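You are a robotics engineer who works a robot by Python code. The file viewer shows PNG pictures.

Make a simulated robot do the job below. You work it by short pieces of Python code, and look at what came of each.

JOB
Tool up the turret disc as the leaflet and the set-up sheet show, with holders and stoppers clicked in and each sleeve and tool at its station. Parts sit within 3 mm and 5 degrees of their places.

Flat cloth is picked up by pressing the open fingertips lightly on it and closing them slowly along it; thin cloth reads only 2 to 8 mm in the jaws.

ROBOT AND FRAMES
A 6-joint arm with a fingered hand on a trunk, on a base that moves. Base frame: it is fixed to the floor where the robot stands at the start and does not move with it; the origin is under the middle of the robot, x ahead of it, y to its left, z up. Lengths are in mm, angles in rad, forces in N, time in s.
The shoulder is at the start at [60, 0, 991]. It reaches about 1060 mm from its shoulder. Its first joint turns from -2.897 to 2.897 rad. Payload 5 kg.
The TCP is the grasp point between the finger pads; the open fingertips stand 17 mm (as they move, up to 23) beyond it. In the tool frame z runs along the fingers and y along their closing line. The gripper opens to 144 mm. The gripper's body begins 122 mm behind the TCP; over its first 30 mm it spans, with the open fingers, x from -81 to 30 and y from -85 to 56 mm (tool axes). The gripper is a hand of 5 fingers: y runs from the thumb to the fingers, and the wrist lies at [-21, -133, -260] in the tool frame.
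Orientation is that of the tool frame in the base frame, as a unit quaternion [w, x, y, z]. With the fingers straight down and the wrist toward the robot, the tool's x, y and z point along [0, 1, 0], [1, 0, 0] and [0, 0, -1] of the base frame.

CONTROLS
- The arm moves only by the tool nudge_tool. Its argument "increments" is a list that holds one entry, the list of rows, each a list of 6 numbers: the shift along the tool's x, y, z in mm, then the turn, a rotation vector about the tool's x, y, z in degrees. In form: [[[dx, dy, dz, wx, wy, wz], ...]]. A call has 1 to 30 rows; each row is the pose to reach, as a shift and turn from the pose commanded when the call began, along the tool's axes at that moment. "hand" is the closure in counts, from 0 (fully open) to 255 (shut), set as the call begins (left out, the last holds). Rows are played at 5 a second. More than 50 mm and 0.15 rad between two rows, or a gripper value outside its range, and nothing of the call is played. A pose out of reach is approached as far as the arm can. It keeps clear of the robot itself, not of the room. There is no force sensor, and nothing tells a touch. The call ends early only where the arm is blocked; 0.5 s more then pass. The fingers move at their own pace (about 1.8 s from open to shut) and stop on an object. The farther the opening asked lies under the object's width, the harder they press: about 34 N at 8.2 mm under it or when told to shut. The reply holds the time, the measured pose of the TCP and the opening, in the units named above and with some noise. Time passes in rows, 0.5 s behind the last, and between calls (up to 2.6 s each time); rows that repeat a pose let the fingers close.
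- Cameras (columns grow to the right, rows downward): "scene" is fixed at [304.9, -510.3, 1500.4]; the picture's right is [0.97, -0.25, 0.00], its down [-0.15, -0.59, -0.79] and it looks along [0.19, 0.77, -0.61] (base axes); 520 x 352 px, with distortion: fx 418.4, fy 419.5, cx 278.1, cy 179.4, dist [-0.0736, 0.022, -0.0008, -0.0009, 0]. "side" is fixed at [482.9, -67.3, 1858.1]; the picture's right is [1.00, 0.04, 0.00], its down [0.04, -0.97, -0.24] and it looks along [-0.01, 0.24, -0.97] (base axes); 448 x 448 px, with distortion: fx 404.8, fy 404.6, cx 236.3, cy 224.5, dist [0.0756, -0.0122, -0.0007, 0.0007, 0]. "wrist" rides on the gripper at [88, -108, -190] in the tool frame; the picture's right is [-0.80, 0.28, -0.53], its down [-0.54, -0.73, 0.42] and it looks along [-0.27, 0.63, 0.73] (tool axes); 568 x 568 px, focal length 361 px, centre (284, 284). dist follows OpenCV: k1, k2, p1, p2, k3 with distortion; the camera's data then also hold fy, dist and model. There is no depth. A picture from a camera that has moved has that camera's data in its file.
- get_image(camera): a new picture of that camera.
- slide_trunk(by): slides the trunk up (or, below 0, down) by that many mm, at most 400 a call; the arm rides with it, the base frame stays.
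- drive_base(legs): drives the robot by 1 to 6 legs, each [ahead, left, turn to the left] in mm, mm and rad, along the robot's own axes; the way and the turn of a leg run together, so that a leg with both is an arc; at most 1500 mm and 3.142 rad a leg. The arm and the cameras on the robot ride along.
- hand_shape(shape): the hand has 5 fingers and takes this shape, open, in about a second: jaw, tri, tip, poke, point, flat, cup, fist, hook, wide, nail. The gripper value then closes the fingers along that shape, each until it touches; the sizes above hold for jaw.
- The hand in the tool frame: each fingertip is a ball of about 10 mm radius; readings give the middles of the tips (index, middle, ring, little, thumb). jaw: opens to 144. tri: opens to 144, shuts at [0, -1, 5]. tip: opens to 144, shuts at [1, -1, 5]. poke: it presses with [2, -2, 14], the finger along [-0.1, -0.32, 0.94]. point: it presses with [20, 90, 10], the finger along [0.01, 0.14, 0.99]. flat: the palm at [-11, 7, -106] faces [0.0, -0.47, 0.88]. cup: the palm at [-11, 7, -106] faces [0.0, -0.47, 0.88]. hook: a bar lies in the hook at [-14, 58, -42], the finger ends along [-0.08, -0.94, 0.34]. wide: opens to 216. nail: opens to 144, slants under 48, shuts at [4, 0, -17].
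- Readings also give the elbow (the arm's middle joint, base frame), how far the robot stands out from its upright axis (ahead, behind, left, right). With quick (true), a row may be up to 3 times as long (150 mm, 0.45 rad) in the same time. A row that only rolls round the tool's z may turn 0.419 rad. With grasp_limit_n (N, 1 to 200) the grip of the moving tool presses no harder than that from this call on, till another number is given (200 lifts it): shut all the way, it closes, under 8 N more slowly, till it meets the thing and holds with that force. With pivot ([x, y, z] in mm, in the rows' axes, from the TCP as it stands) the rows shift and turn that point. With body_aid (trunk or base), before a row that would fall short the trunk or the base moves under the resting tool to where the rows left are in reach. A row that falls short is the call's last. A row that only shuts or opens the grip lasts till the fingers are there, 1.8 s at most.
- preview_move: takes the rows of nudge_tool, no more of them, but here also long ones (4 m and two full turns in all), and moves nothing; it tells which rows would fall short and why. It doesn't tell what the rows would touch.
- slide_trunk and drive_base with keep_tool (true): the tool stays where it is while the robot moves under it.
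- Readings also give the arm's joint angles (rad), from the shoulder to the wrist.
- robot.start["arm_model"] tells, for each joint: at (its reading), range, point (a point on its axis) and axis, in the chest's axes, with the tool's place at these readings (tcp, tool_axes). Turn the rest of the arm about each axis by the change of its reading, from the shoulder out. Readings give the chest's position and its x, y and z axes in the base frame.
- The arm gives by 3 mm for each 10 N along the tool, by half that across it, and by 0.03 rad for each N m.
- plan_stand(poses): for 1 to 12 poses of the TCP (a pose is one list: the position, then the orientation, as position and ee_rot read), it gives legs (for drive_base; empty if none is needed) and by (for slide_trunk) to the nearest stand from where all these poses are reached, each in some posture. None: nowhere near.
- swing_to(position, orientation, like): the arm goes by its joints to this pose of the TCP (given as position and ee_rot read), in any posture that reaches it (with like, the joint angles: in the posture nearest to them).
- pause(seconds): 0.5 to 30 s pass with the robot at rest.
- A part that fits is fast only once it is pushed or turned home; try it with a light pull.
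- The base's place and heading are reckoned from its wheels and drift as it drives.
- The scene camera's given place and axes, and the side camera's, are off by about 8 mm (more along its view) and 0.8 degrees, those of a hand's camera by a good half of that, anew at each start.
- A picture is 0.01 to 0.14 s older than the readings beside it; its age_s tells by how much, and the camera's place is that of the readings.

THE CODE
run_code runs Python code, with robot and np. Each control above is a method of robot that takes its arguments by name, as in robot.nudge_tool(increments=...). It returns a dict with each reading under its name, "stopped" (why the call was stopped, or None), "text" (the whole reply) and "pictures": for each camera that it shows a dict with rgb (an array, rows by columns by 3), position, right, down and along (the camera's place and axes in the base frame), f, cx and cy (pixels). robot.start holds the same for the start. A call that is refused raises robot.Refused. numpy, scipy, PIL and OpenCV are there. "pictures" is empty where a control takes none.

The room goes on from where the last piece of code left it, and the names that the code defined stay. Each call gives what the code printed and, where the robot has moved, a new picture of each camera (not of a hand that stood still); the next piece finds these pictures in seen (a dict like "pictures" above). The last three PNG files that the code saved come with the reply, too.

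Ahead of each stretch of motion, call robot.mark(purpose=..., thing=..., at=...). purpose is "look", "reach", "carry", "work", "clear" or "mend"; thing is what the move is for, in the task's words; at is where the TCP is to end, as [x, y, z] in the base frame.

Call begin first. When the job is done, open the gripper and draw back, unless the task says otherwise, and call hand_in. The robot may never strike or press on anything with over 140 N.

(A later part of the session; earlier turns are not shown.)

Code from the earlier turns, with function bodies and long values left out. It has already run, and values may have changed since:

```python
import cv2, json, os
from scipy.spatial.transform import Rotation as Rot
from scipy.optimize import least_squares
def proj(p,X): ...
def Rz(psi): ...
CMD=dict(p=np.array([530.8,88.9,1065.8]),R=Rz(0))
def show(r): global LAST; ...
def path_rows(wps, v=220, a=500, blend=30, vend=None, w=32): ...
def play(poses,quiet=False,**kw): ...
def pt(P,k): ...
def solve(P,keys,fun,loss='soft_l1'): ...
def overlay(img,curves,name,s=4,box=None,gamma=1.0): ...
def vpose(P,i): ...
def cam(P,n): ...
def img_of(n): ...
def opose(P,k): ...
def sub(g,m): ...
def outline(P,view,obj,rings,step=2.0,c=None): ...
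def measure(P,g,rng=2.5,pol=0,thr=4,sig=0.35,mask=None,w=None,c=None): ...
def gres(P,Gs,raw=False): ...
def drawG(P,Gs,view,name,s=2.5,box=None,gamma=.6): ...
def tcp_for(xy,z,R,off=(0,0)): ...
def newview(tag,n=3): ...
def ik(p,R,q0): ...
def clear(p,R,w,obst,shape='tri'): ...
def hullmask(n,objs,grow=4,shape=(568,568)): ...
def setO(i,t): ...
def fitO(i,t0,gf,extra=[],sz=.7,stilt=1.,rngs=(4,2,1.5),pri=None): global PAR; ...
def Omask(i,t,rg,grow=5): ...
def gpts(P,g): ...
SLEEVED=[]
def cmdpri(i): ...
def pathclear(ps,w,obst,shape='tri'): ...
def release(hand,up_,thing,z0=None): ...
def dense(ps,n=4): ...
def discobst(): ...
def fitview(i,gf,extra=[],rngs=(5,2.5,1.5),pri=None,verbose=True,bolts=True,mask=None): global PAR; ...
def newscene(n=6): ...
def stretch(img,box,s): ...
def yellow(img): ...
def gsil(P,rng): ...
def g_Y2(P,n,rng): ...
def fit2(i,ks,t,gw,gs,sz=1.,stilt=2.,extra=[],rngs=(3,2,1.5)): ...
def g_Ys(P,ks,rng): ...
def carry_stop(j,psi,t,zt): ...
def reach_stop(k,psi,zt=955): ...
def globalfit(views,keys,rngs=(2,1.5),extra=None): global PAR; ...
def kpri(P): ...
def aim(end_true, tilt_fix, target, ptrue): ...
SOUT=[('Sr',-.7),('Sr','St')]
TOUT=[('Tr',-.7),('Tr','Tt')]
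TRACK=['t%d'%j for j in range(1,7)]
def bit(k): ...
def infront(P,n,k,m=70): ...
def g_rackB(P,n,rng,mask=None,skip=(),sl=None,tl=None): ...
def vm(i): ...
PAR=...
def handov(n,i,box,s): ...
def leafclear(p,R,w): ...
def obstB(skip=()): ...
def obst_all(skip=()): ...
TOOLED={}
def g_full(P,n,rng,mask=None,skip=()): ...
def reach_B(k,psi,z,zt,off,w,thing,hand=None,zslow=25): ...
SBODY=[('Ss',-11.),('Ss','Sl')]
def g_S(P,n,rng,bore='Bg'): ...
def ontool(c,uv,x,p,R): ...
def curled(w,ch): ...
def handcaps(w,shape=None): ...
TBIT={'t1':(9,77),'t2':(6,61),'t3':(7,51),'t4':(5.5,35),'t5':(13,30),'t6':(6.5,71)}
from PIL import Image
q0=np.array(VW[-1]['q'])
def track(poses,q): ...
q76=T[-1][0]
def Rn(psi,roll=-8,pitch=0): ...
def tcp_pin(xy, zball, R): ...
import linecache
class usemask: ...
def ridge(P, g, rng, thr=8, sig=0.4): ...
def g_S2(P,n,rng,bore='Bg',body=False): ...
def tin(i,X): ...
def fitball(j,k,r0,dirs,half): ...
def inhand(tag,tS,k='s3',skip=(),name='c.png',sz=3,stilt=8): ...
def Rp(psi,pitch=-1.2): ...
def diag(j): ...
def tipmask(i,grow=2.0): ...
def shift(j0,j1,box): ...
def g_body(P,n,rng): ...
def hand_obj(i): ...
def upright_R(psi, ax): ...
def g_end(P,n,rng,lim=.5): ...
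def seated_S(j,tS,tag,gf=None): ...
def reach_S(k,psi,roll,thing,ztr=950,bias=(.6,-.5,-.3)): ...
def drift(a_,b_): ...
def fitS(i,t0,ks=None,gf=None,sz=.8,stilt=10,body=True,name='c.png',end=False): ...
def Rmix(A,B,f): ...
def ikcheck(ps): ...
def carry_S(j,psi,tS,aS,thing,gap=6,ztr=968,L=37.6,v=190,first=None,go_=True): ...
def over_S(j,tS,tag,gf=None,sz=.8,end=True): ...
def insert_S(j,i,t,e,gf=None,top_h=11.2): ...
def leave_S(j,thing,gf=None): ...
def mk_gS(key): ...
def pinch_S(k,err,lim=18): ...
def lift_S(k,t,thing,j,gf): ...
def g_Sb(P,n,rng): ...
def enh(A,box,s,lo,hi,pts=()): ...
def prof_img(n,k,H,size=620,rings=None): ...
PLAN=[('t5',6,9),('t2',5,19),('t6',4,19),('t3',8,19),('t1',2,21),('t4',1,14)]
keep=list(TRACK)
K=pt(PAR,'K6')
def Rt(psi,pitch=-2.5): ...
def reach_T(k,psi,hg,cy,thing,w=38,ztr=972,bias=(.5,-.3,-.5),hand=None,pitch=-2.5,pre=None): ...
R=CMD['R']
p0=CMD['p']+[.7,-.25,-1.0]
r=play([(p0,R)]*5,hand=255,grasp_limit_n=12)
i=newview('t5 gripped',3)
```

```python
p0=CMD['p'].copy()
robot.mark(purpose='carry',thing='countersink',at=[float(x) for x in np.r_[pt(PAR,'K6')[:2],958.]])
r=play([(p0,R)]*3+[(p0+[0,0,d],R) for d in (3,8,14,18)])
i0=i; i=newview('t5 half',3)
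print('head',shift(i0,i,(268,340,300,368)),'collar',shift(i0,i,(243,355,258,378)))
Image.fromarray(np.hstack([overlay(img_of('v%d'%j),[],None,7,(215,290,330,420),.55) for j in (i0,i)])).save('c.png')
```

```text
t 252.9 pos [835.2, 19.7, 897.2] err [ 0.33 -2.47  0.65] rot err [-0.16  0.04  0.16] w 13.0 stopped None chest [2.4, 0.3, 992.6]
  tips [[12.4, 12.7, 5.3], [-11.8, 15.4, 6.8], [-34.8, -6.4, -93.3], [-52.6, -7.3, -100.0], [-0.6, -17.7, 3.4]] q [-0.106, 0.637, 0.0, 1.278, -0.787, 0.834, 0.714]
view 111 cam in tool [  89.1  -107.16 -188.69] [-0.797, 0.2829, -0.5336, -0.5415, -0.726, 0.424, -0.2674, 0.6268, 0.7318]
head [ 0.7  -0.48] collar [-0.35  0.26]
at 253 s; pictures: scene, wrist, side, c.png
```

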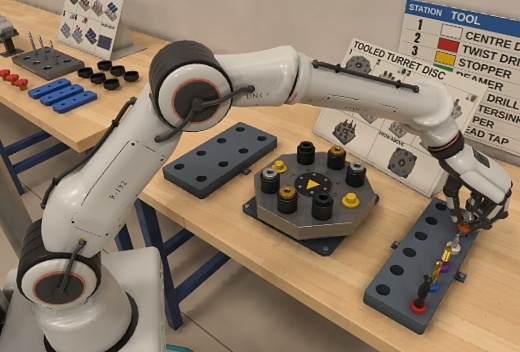

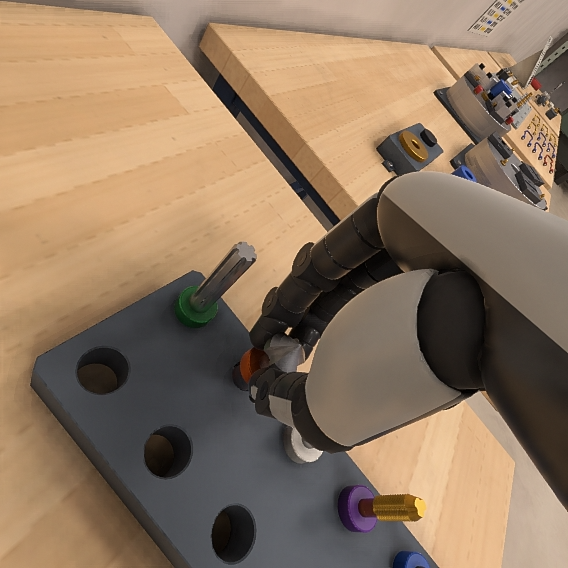

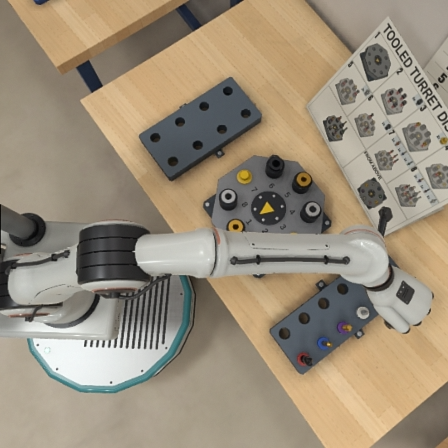

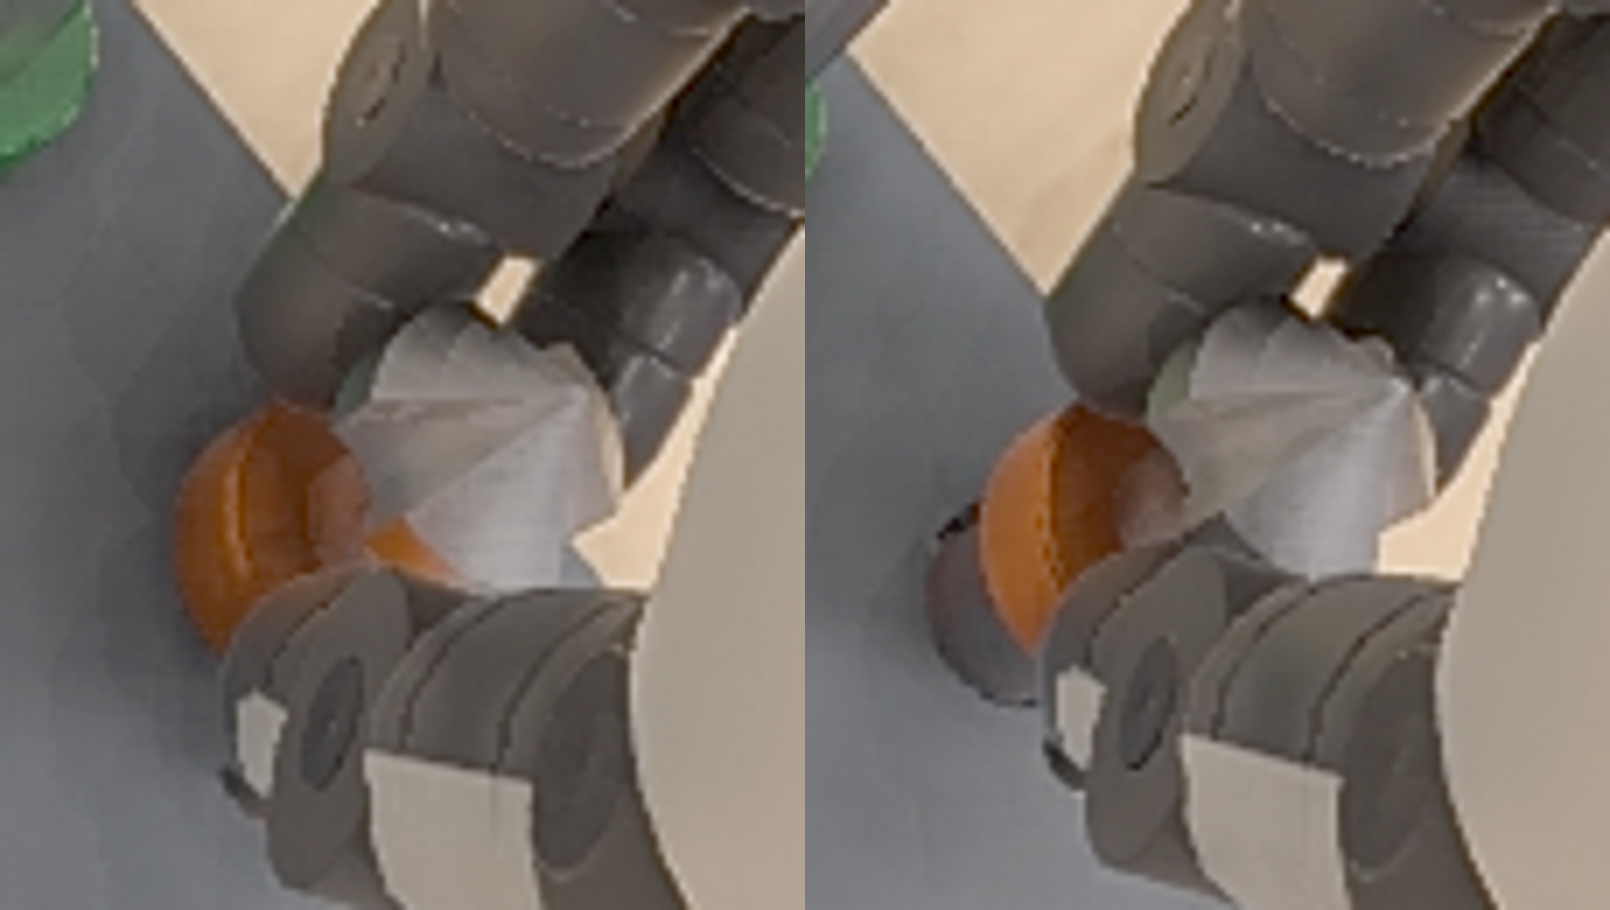

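```python
r=play([(p0+[0,0,d],R) for d in (23,31,38,42)])
i0=i; i=newview('t5 lifted',6); ks=newscene(8)
print('head',shift(i0,i,(268,340,300,368)),'collar',shift(i0,i,(243,355,258,378)))
TRACK.remove('t5'); tT=np.array([0.,2.6,14.5])
PAR.update(Ts=8.5,Tl=-40.); TSH=[('Ts',-12.),('Ts','Tl')]
m=Omask(i,tT,TOUT+TSH+[(13.,0.),(13.,35.)],6); fitview(i,lambda P,n,rng:g_full(P,n,rng,m),pri=cmdpri(i),mask=m)
setO(i,tT); n='v%d'%i; c=cam(PAR,n); cs=cam(PAR,ks); u=proj(cs,pt(PAR,'O')-[0,0,10])[0].astype(int)
a=overlay(img_of(n),[(proj(c,gpts(PAR,outline(PAR,n,'O',rg,2))),(0,255,0)) for rg in (TOUT,TSH)],None,9,(205,325,305,420),.5)
b=overlay(img_of(ks),[(proj(cs,gpts(PAR,outline(PAR,ks,'O',rg,1))),(0,255,0)) for rg in (TOUT,TSH)],None,20,(u[0]-20,u[1]-20,u[0]+20,u[1]+20),.6)
Image.fromarray(np.hstack([a,cv2.resize(b,(855,855))])).save('c.png')
```

```text
t 254.1 pos [835.4, 22.3, 920.9] err [0.53 0.13 0.35] rot err [0.09 0.06 0.11] w 13.6 stopped None chest [2.2, 0.5, 992.6]
  tips [[12.4, 12.7, 5.3], [-11.8, 15.4, 6.8], [-34.8, -6.4, -93.3], [-52.6, -7.3, -100.0], [-1.1, -16.6, 3.0]] q [-0.106, 0.62, 0.0, 1.244, -0.768, 0.887, 0.658]
view 112 cam in tool [  88.87 -108.37 -189.32] [-0.7966, 0.2813, -0.5351, -0.5413, -0.7261, 0.424, -0.2693, 0.6274, 0.7306]
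head [0.67 0.04] collar [0.1  0.09]
v112 pts 136 bolts 0 0.00 rms 0.32 true [834.94  22.66 922.04] -cmd [0.07 0.49 1.49] [0.07 0.08 0.08] -read [-0.46  0.36  1.14] -camder [-0.31 -0.16  1.62] sig [0.19 0.14 0.2  0.11 0.1  0.05]
at 254 s; pictures: scene, wrist, side, c.png
```

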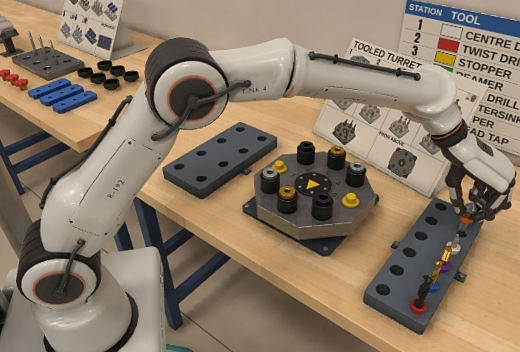

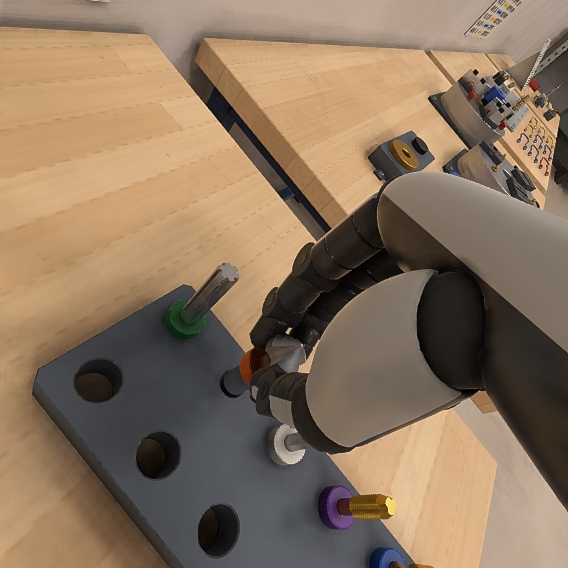

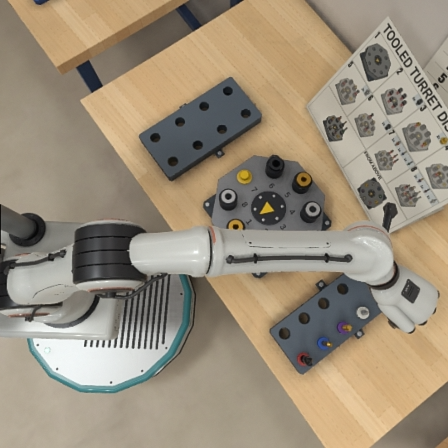

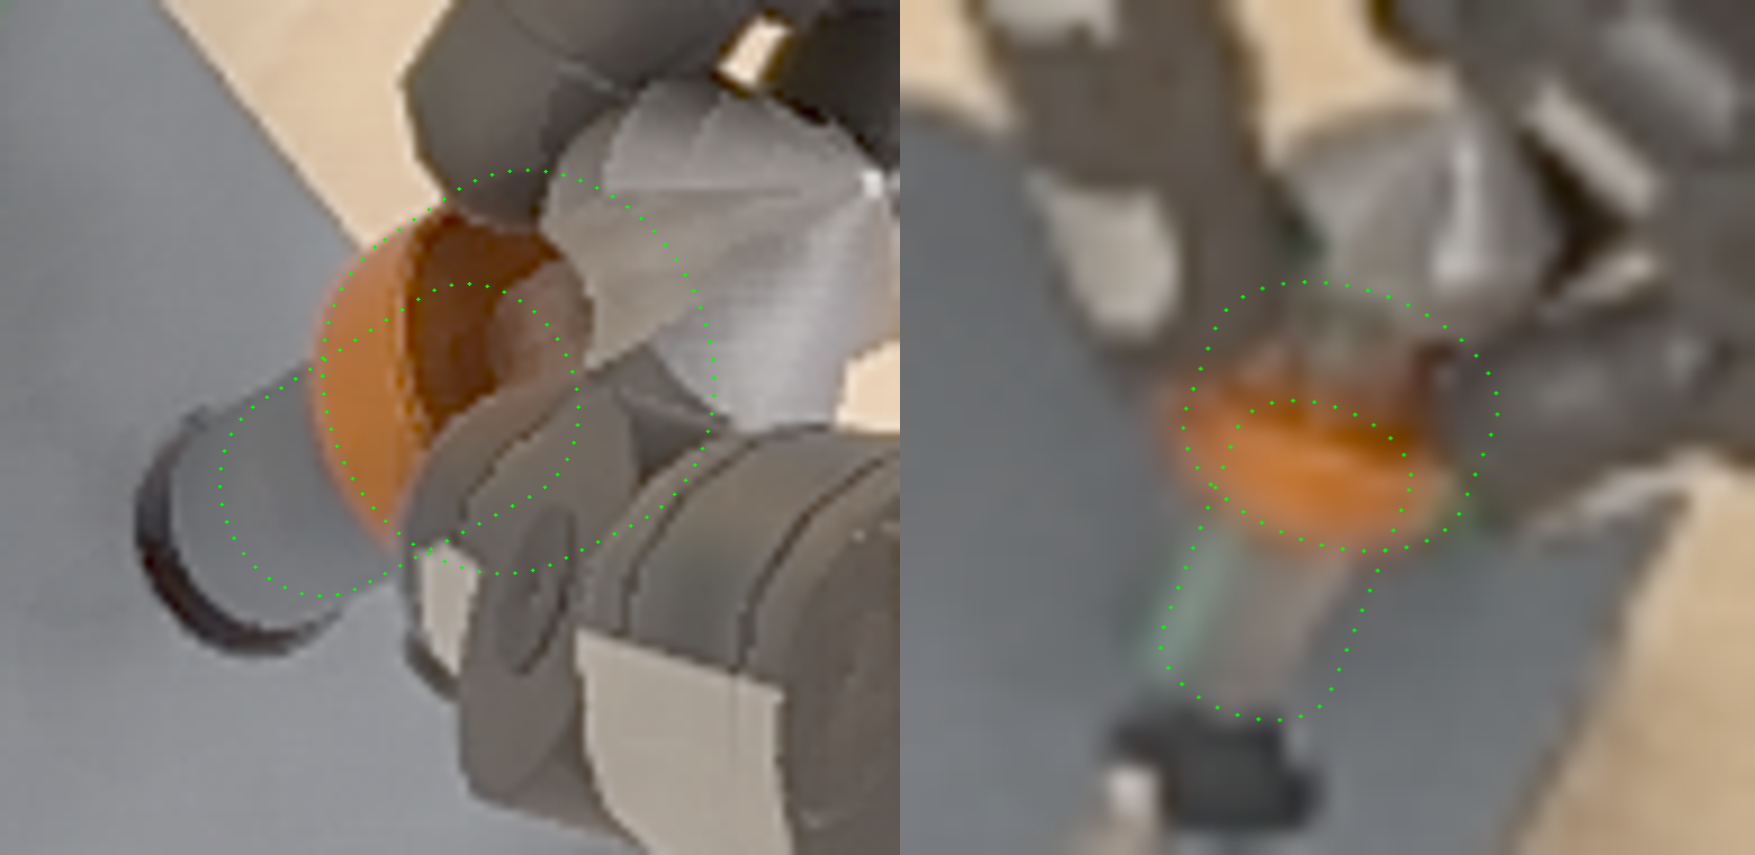

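```python
PAR.setdefault('Tc',13.3)
def g_col(P,n,rng):
    i=int(n[1:]); Gs=[]
    with usemask(i,tipmask(i,2.5)):
        g=outline(P,n,'O',[('Tr','Tt')],1.3); Gs.append(measure(P,sub(g,g['nr']@[-.95,-.1]>.4),rng,0,thr=4,sig=.35))
        g=outline(P,n,'O',[('Tc',-.4)],1.3); Gs.append(measure(P,sub(g,g['nr']@[-.95,.1]>.5),min(rng,2),0,thr=3,sig=.6))
    return Gs
def g_shank(P,n,rng,pol=0,endonly=False):
    w=n[0]=='v'; g=outline(P,n,'O',TSH,1.2 if w else .8); fl=hullmask(n,[('O',TOUT)],2 if w else 1,img_of(n).shape[:2])
    if w:
        with usemask(int(n[1:]),tipmask(int(n[1:]),3)): return [measure(P,g,rng,pol,thr=3,sig=.35,mask=fl)]
    return [measure(P,g,min(rng,1.8),pol,thr=3,sig=.35,mask=fl)]
def apex(n,uv0):
    I=img_of(n).astype(float).mean(2); x,y=int(uv0[0]),int(uv0[1]); W=I[y-3:y+4,x-3:x+4]; W=np.maximum(W-np.percentile(W,80),0)**2; yy,xx=np.mgrid[y-3:y+4,x-3:x+4]
    return np.array([(W*xx).sum(),(W*yy).sum()])/W.sum()+.5
a109=apex('v109',(298.3,342.7)); c9=cam(PAR,'v109')
s=least_squares(lambda x:(proj(c9,pt(PAR,'t5')+[0,0,x[0]])[0]-a109),[35.]); HA=s.x[0]; print('apex height',HA,s.fun)
aU=apex(n,(302.,345.3))
def apri(n,aU): return lambda P:(proj(cam(P,n),opose(P,'O')[0]+opose(P,'O')[1][:,2]*HA)[0]-aU)/.7
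PAR['Tl']=-44.
Gs,t=fitO(i,tT+[.8,0,0],lambda P,n,rng:g_col(P,n,rng)+g_shank(P,n,rng),['Tl','Ts'],sz=.7,stilt=4,rngs=(4,3,2,1.5),pri=lambda P:np.r_[apri(n,aU)(P),(P['Ts']-8.5)/.2])
def show_T(i,Gs,ks,j=None,name='c.png'):
    n='v%d'%i; c=cam(PAR,n); cs=cam(PAR,ks); co,Ro=opose(PAR,'O'); e=co+Ro[:,2]*PAR['Tl']; u=proj(cs,e+[0,0,15])[0].astype(int); uw=proj(c,e+[0,0,12])[0].astype(int)
    a=overlay(img_of(n),[(proj(c,gpts(PAR,g)),(0,255,0)) for g in Gs if g['view']==n]+[(g['uv'],(255,0,0)) for g in Gs if g['view']==n],None,10,(uw[0]-40,uw[1]-45,uw[0]+45,uw[1]+40),.5)
    b=overlay(img_of(ks),[(proj(cs,gpts(PAR,outline(PAR,ks,'O',rg,1))),(0,255,0)) for rg in (TOUT,TSH)],None,24,(u[0]-17,u[1]-17,u[0]+17,u[1]+17),.6)
    Image.fromarray(np.hstack([a,cv2.resize(b,(850,850))])).save(name); print('end',e); return e
e=show_T(i,Gs,ks)
```

```text
apex height 36.59389695358855 [0.2  0.34]
O [836.71  21.77 907.71] tilt [4.99 1.33] in tool [ 0.04  1.5  14.4 ] axis in tool [ -3.75   5.4  -56.92] pts [27, 13, 36] rms 0.36 sig [0.27 0.39 0.69 1.01 0.47 1.05 0.15] {'Tl': -40.99, 'Ts': 9.02}
end [835.76  25.33 866.88]
at 254 s; pictures: c.png
```

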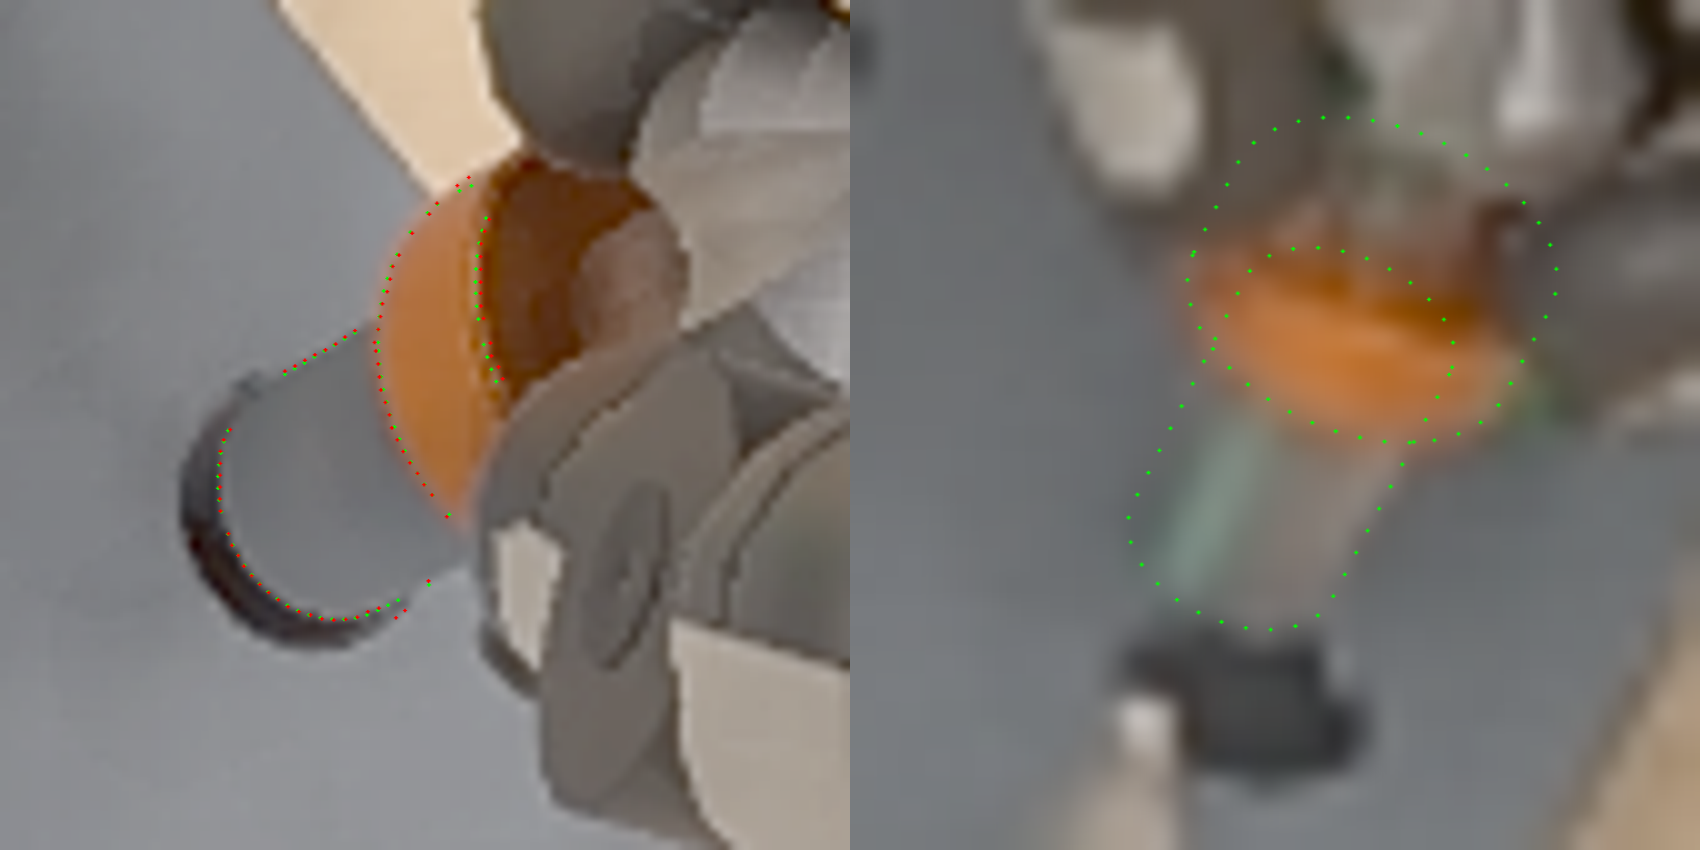

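```python
ZS=931.0
def carry_T(j,psi,tT,aT,thing,gap=7,ztr=None,v=200,first=None,w=14,mid=None):
    L=-PAR['Tl']; R=upright_R(psi,aT); K=pt(PAR,'K%d'%j); top=np.r_[K[:2],ZS+gap+L]; tg=top-R@tT-[.3,-.2,-.5]
    a=CMD['p']; R0=CMD['R']; ztr=ztr or tg[2]+7
    w0=first(a,R0,R) if first else [(np.r_[a[:2],ztr],R0,140)]
    ps=path_rows(w0+(mid(R0,R,ztr) if mid else [])+[(np.r_[tg[:2],ztr],R),(tg,R,70)],v=v,a=400,blend=35,w=38)
    ob=obst_all(); ob.update(discobst()); ends=[p+R_@(tT-aT*L) for p,R_ in ps]
    lc=min((round(float(np.hypot(max(np.hypot(e[0]-x,e[1]-y)-r_-rad,0),max(e[2]+dz-zt,0))),1),nm) for e0,e1 in zip(ends[:-1],ends[1:]) for e in np.linspace(e0,e1,8) for nm,(x,y,r_,zt) in ob.items() for rad,dz in ((PAR['Ts'],0),(14,L-13)))
    hc=pathclear(dense(ps),w,ob); ic=ikcheck(ps); lf=min(leafclear(p,R_,w) for p,R_ in ps)
    print('rows',len(ps),'load',lc,'hand',hc,'leaf',lf,'ik',ic); assert lc[0]>4 and hc[0]>4 and ic[0][0]>10 and lf>8
    robot.mark(purpose='carry',thing=thing,at=[float(x) for x in tg-[0,0,gap+L-12]])
    return play(ps)
def g_sleeves(P,n,rng,mask):
    # seated sleeves' outlines as extra landmarks are not used; they only mask the holders' bores
    return []
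def slmask(n): 
    m=hullmask(n,[('K%d'%q,[(17.5,11.5),(17.5,0.)]) for q in SLEEVED if infront(PAR,n,'K%d'%q)],2)
    for q,k in TOOLED.items():
        if infront(PAR,n,'K%d'%q):
            try: m=m|hullmask(n,[('K%d'%q,[(14.,11.),(14.,24.)]),('K%d'%q,[(TBIT[k][0],24.),(TBIT[k][0],24.+TBIT[k][1])])],2)
            except Exception: pass
    return m
def view_T(tag,tT,k,nn=5):
    i=newview(tag,nn); n='v%d'%i; m=Omask(i,tT,TOUT+TSH+[(TBIT[k][0],0.),(TBIT[k][0],float(TBIT[k][1]))],7)|slmask(n)
    fitview(i,lambda P,n,rng:g_full(P,n,rng,m),pri=cmdpri(i),mask=m); return i
tT,aT=hand_obj(i); iL=i
r=carry_T(6,-22,tT,aT,'countersink')
i=view_T('t5 over K6',tT,'t5'); ks=newscene(8); n='v%d'%i
print('head',shift(iL,i,(268,340,300,368)),'collar',shift(iL,i,(243,355,258,378)))
aU=apex(n,aU)
Gs,t=fitO(i,tT,lambda P,n,rng:g_col(P,n,rng)+g_shank(P,n,rng)+(g_shank(P,ks,rng) if rng<2.5 else []),[],sz=.7,stilt=4,rngs=(4,3,2,1.5),pri=apri(n,aU))
e=show_T(i,Gs,ks); print('end - sleeve',e-np.r_[pt(PAR,'K6')[:2],ZS])
```

```text
rows 15 load (7.1, 'sl6') hand (24.5, 't6b') leaf 158.9 ik ((57.3, [-0.11, 0.6, 0.0, 1.13, -0.76, 1.03, 0.53]), 0.1)
t 257.7 pos [567.7, 327.5, 992.6] err [ 0.56 -2.29 -1.05] rot err [-0.02  0.13 -0.21] w 13.7 stopped None chest [1.5, 2.0, 993.7]
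  tips [[12.4, 12.7, 5.3], [-13.2, 15.3, 5.3], [-34.8, -6.4, -93.3], [-52.6, -7.3, -100.0], [0.0, -16.9, 2.9]] q [-0.813, 0.237, 0.0, 1.639, -1.168, 1.356, 1.089]
view 113 cam in tool [  88.01 -107.89 -190.46] [-0.7974, 0.2828, -0.533, -0.5412, -0.7258, 0.4247, -0.2667, 0.6271, 0.7318]
v113 pts 248 bolts 0 0.00 rms 0.43 true [567.1  329.43 993.4 ] -cmd [-0.04 -0.36 -0.25] [-0.04  0.09 -0.21] -read [-0.6   1.93  0.8 ] -camder [-0.66  1.79  0.44] sig [0.19 0.14 0.24 0.08 0.08 0.05]
head [-0.05  0.34] collar [ 0.15 -0.27]
O [569.03 328.53 979.44] tilt [2.3 0. ] in tool [ 0.84  0.82 14.08] axis in tool [ -5.94   6.19 -56.65] pts [23, 11, 44, 22] rms 0.26 sig [0.27 0.28 0.41 0.29 0.37] {}
end [569.03 330.18 938.48]
end - sleeve [-0.72  2.5   7.48]
at 258 s; pictures: scene, wrist, side, c.png
```

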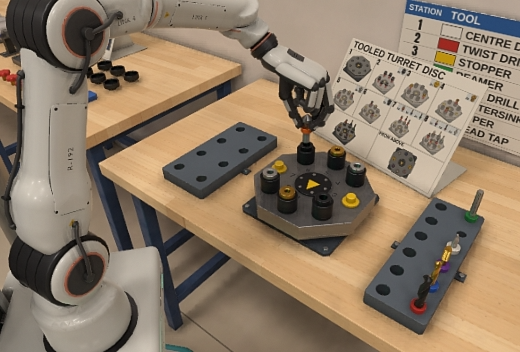

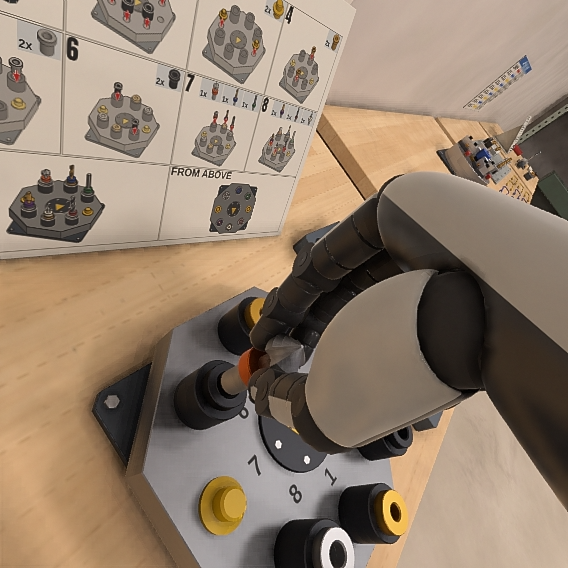

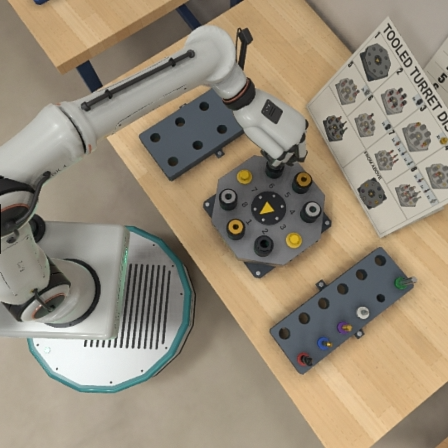

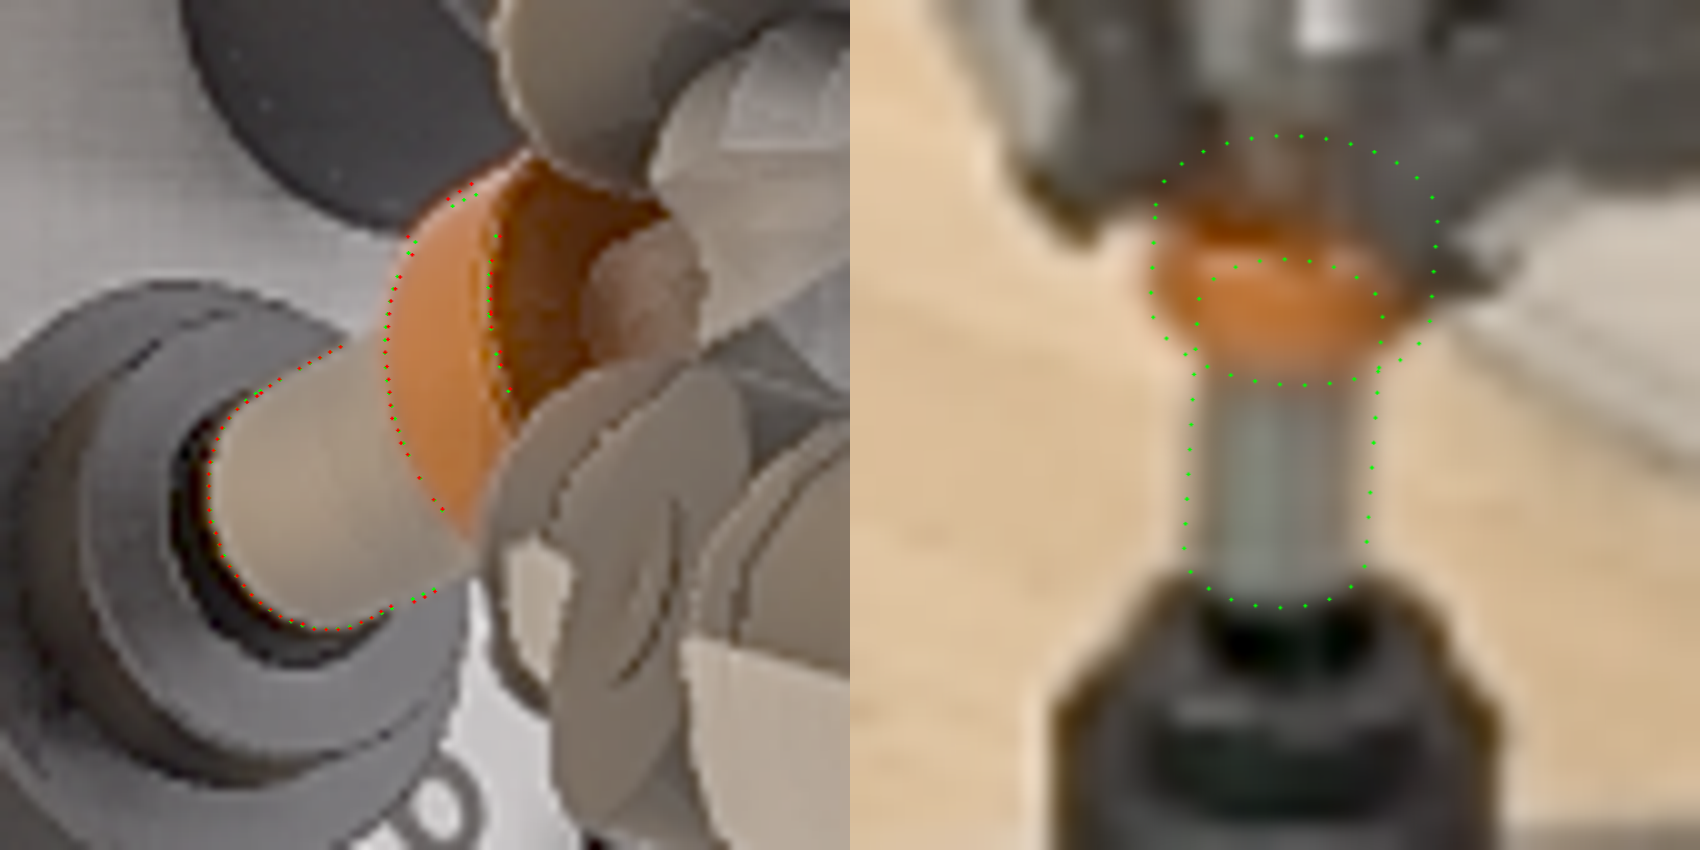

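View /workdir/runs/start0/c.png

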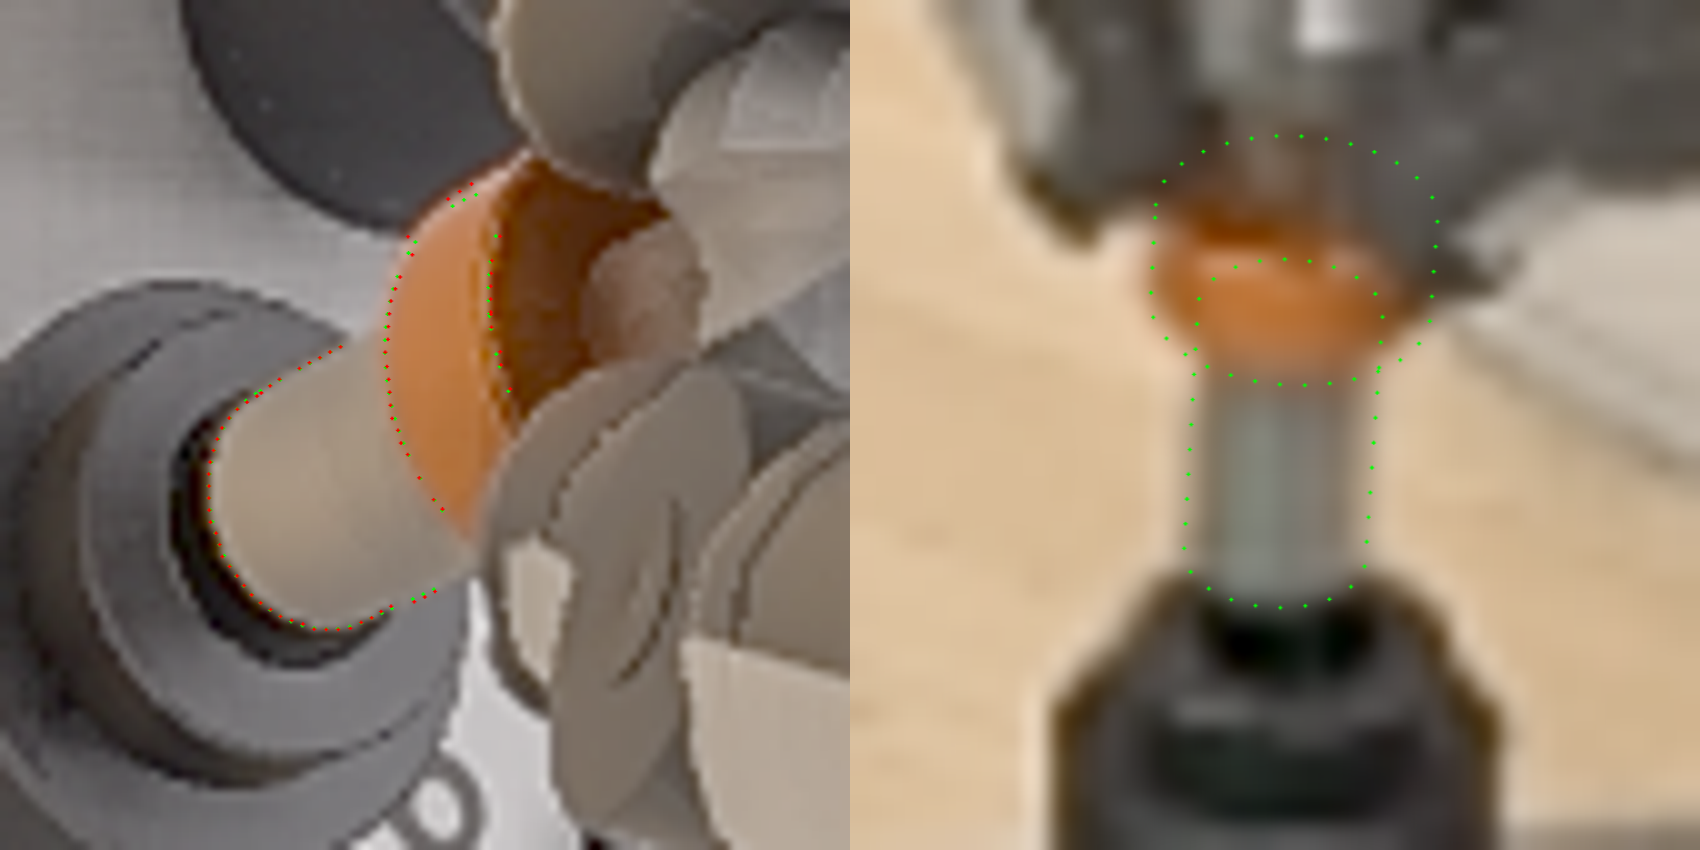

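```python
import inspect
def circ(c,r,n=72):
    a=np.linspace(0,2*np.pi,n,endpoint=False); return np.array(c)+np.c_[r*np.cos(a),r*np.sin(a),0*a]
print(SOUT,SBODY,{k:round(float(PAR[k]),2) for k in PAR if k[0]=='S' and len(k)<=3})
def show_bore(i,ks,j,rb,name='c.png'):
    K=pt(PAR,'K%d'%j); top=np.r_[K[:2],ZS]; n='v%d'%i; c=cam(PAR,n); cs=cam(PAR,ks); co,Ro=opose(PAR,'O'); e=co+Ro[:,2]*PAR['Tl']
    uw=proj(c,top+[0,0,5])[0].astype(int); u=proj(cs,top+[0,0,8])[0].astype(int)
    L=lambda cm:[(proj(cm,circ(top,rb)),(0,255,0)),(proj(cm,circ(top,PAR['Sr'] if 'Sr' in PAR else 16)),(0,255,255)),(proj(cm,circ(e,PAR['Ts'])),(255,0,0))]
    a=overlay(img_of(n),L(c),None,12,(uw[0]-35,uw[1]-35,uw[0]+35,uw[1]+35),.5)
    b=overlay(img_of(ks),L(cs),None,28,(u[0]-15,u[1]-15,u[0]+15,u[1]+15),.6)
    Image.fromarray(np.hstack([a,b])).save(name)
show_bore(i,ks,6,9.9)
```

```text
[('Sr', -0.7), ('Sr', 'St')] [('Ss', -11.0), ('Ss', 'Sl')] {'Sr': 16.71, 'St': -9.83, 'Ss': 12.35, 'Sl': -37.6, 'Sc': 16.93, 'Sd': 6.56, 'Sds': 7.92, 'Sdb': 9.5, 'Scb': 16.73}
at 258 s; pictures: c.png
```

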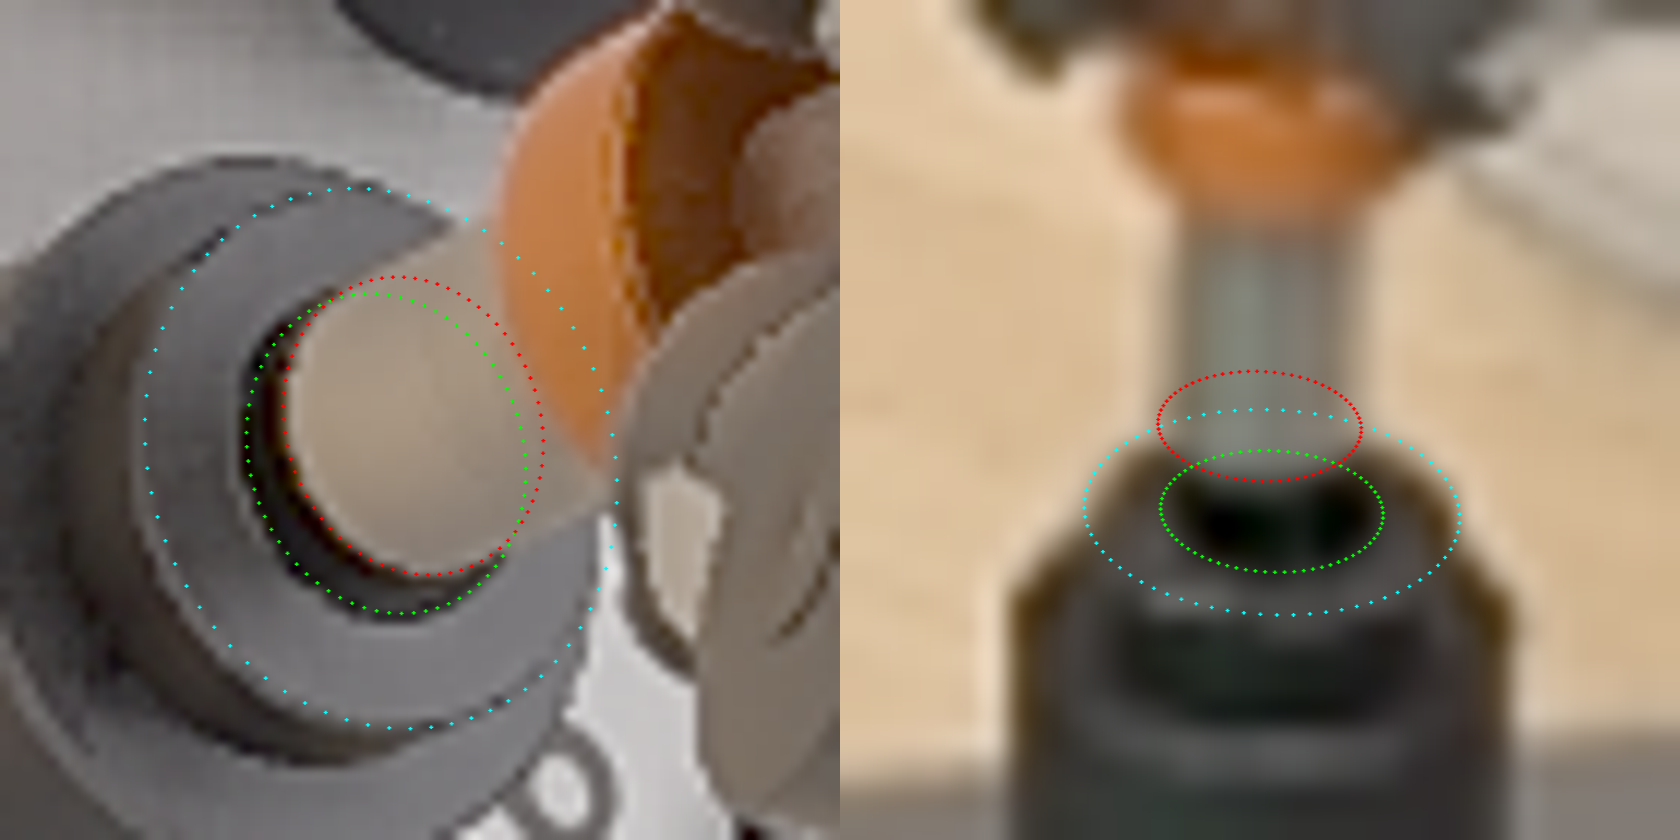

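```python
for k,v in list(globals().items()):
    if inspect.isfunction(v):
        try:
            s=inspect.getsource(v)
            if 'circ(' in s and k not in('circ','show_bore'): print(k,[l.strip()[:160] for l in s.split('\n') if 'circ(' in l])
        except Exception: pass
def fit_bore(i,j,rb0,kT,rngs=(2.5,1.5),pol_=0,outer=True,name='c.png'):
    global PAR
    n='v%d'%i; K=pt(PAR,'K%d'%j); PAR.update(Qx=K[0],Qy=K[1],Qz=ZS,Qb=rb0)
    m=hullmask(n,[('O',TSH),('O',TOUT)],1)
    for rng in rngs:
        with usemask(i,tipmask(i,3)):
            Gs=[measure(PAR,outline(PAR,n,'Q',[('Qb',0.)],1.0),rng,pol_,thr=4,sig=.3,mask=m)]
            if outer:
                g=outline(PAR,n,'Q',[('Sr',-.7)],1.2); Gs.append(measure(PAR,sub(g,g['nr']@[.95,-.3]>.15),rng,0,thr=4,sig=.4,mask=m))
                g=outline(PAR,n,'Q',[('Sr',-.7),('Sr','St')],1.2); Gs.append(measure(PAR,sub(g,abs(g['nr']@[.4,.9])>.9),rng,0,thr=4,sig=.5,mask=m))
        Gs=[g for g in Gs if g]
        PAR,s,sg=solve(PAR,['Qx','Qy','Qb'],lambda P:np.r_[gres(P,Gs)/2,(pt(P,'Q')-K)[:2]/1.,(P['Qb']-rb0)/.3])
    Q=pt(PAR,'Q'); c=cam(PAR,n); uw=proj(c,Q+[0,0,3])[0].astype(int)
    Image.fromarray(overlay(img_of(n),[(proj(c,gpts(PAR,g)),(0,255,0)) for g in Gs]+[(g['uv'],(255,0,0)) for g in Gs],None,12,(uw[0]-35,uw[1]-35,uw[0]+35,uw[1]+35),.5)).save(name)
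    print('Q-K',(Q-K)[:2],'rb %.2f'%PAR['Qb'],'pts',[len(g['a']) for g in Gs],'sig',sg); return Q
Q=fit_bore(i,6,9.9,'t5'); print(e-Q)
```

```text
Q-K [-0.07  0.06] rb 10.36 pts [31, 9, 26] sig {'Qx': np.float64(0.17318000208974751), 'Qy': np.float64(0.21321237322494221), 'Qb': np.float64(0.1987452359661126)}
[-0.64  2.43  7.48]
at 258 s; pictures: c.png
```

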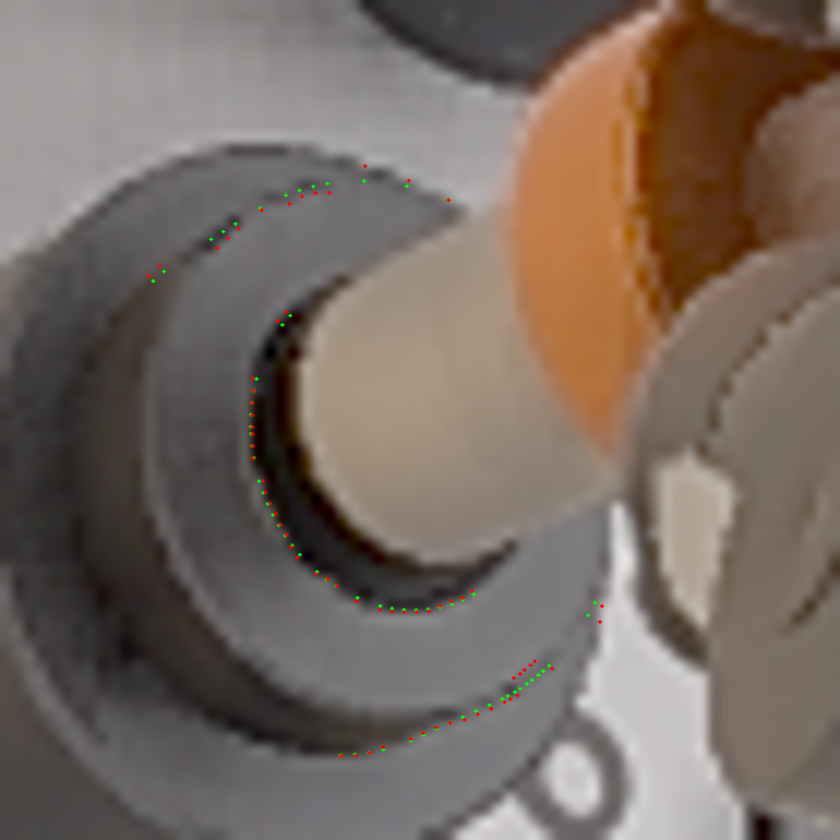

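```python
def enter_T(j,i,t,e,Q,k,depth=6,tilt=None):
    p,Rv=vpose(PAR,i); z0=p[2]-CMD['p'][2]; h=min(2.5,(e-Q)[2]-.5)
    tl=tilt if tilt is not None else (-PAR['Otx'],-PAR['Oty'])
    p1,R1=aim(e,tl,Q+[0,0,h],p); p2=p1-[0,0,h+depth]
    big=max(np.linalg.norm((p1-CMD['p'])[:2]),(CMD['p']-p1)[2]/2)>2.2
    ps=([((CMD['p']+p1)/2+[0,0,.3],Rmix(CMD['R'],R1,.5))] if big else [])+[(p1,R1),(p1-[0,0,3.5],R1),(p2,R1)]
    print('shift',p1-CMD['p'])
    r=play(ps)
    i=view_T('in K%d'%j,t,k,4); p,Rv=vpose(PAR,i); z1=p[2]-CMD['p'][2]
    Gs,t1=fitO(i,t,lambda P,n,rng:g_col(P,n,rng),[],sz=.5,stilt=2,rngs=(3,2,1.5)); print('z offsets',z0,z1,'in hand moved',t1-t)
    n='v%d'%i; c=cam(PAR,n); uw=proj(c,pt(PAR,'O')-[0,0,22])[0].astype(int)
    a=overlay(img_of(n),[(proj(c,gpts(PAR,g)),(0,255,0)) for g in Gs]+[(proj(c,gpts(PAR,outline(PAR,n,'O',TSH))),(0,255,255))],None,9,(uw[0]-45,uw[1]-45,uw[0]+45,uw[1]+45),.5)
    ks=newscene(); cs=cam(PAR,ks); u=proj(cs,Q+[0,0,15])[0].astype(int)
    b=overlay(img_of(ks),[(proj(cs,gpts(PAR,outline(PAR,ks,'O',rg,1))),(0,255,0)) for rg in (TOUT,TSH)],None,24,(u[0]-17,u[1]-17,u[0]+17,u[1]+17),.6)
    Image.fromarray(np.hstack([a,cv2.resize(b,(810,810))])).save('c.png')
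    return i,t1
i,t1=enter_T(6,i,t,e,Q,'t5')
```

```text
shift [ 0.64 -0.23 -4.99]
t 258.8 pos [568.3, 329.2, 979.9] err [ 0.52 -0.36 -0.26] rot err [ 0.01 -0.01 -0.15] w 13.7 stopped None chest [1.5, 2.0, 993.7]
  tips [[12.4, 12.7, 5.3], [-13.2, 15.3, 5.3], [-34.8, -6.4, -93.3], [-52.6, -7.3, -100.0], [0.0, -16.9, 2.9]] q [-0.827, 0.271, 0.0, 1.635, -1.204, 1.375, 1.1]
view 114 cam in tool [  89.15 -108.04 -189.33] [-0.7962, 0.2839, -0.5344, -0.5426, -0.7259, 0.4227, -0.2679, 0.6265, 0.732]
v114 pts 234 bolts 0 0.00 rms 0.44 true [567.97 330.15 980.36] -cmd [0.2  0.59 0.2 ] [-0.03  0.03 -0.21] -read [-0.33  0.95  0.46] -camder [-0.48  0.09  1.28] sig [0.16 0.13 0.23 0.08 0.08 0.04]
O [569.66 328.66 966.47] tilt [ 0.85 -1.94] in tool [ 0.7   0.6  14.04] axis in tool [ -7.42   4.75 -56.62] pts [20, 16] rms 0.29 sig [0.33 0.36 0.5  1.26 2.09] {}
z offsets -0.24946313592101887 0.2019530138124992 in hand moved [-0.14 -0.22 -0.04]
at 259 s; pictures: scene, wrist, side, c.png
```

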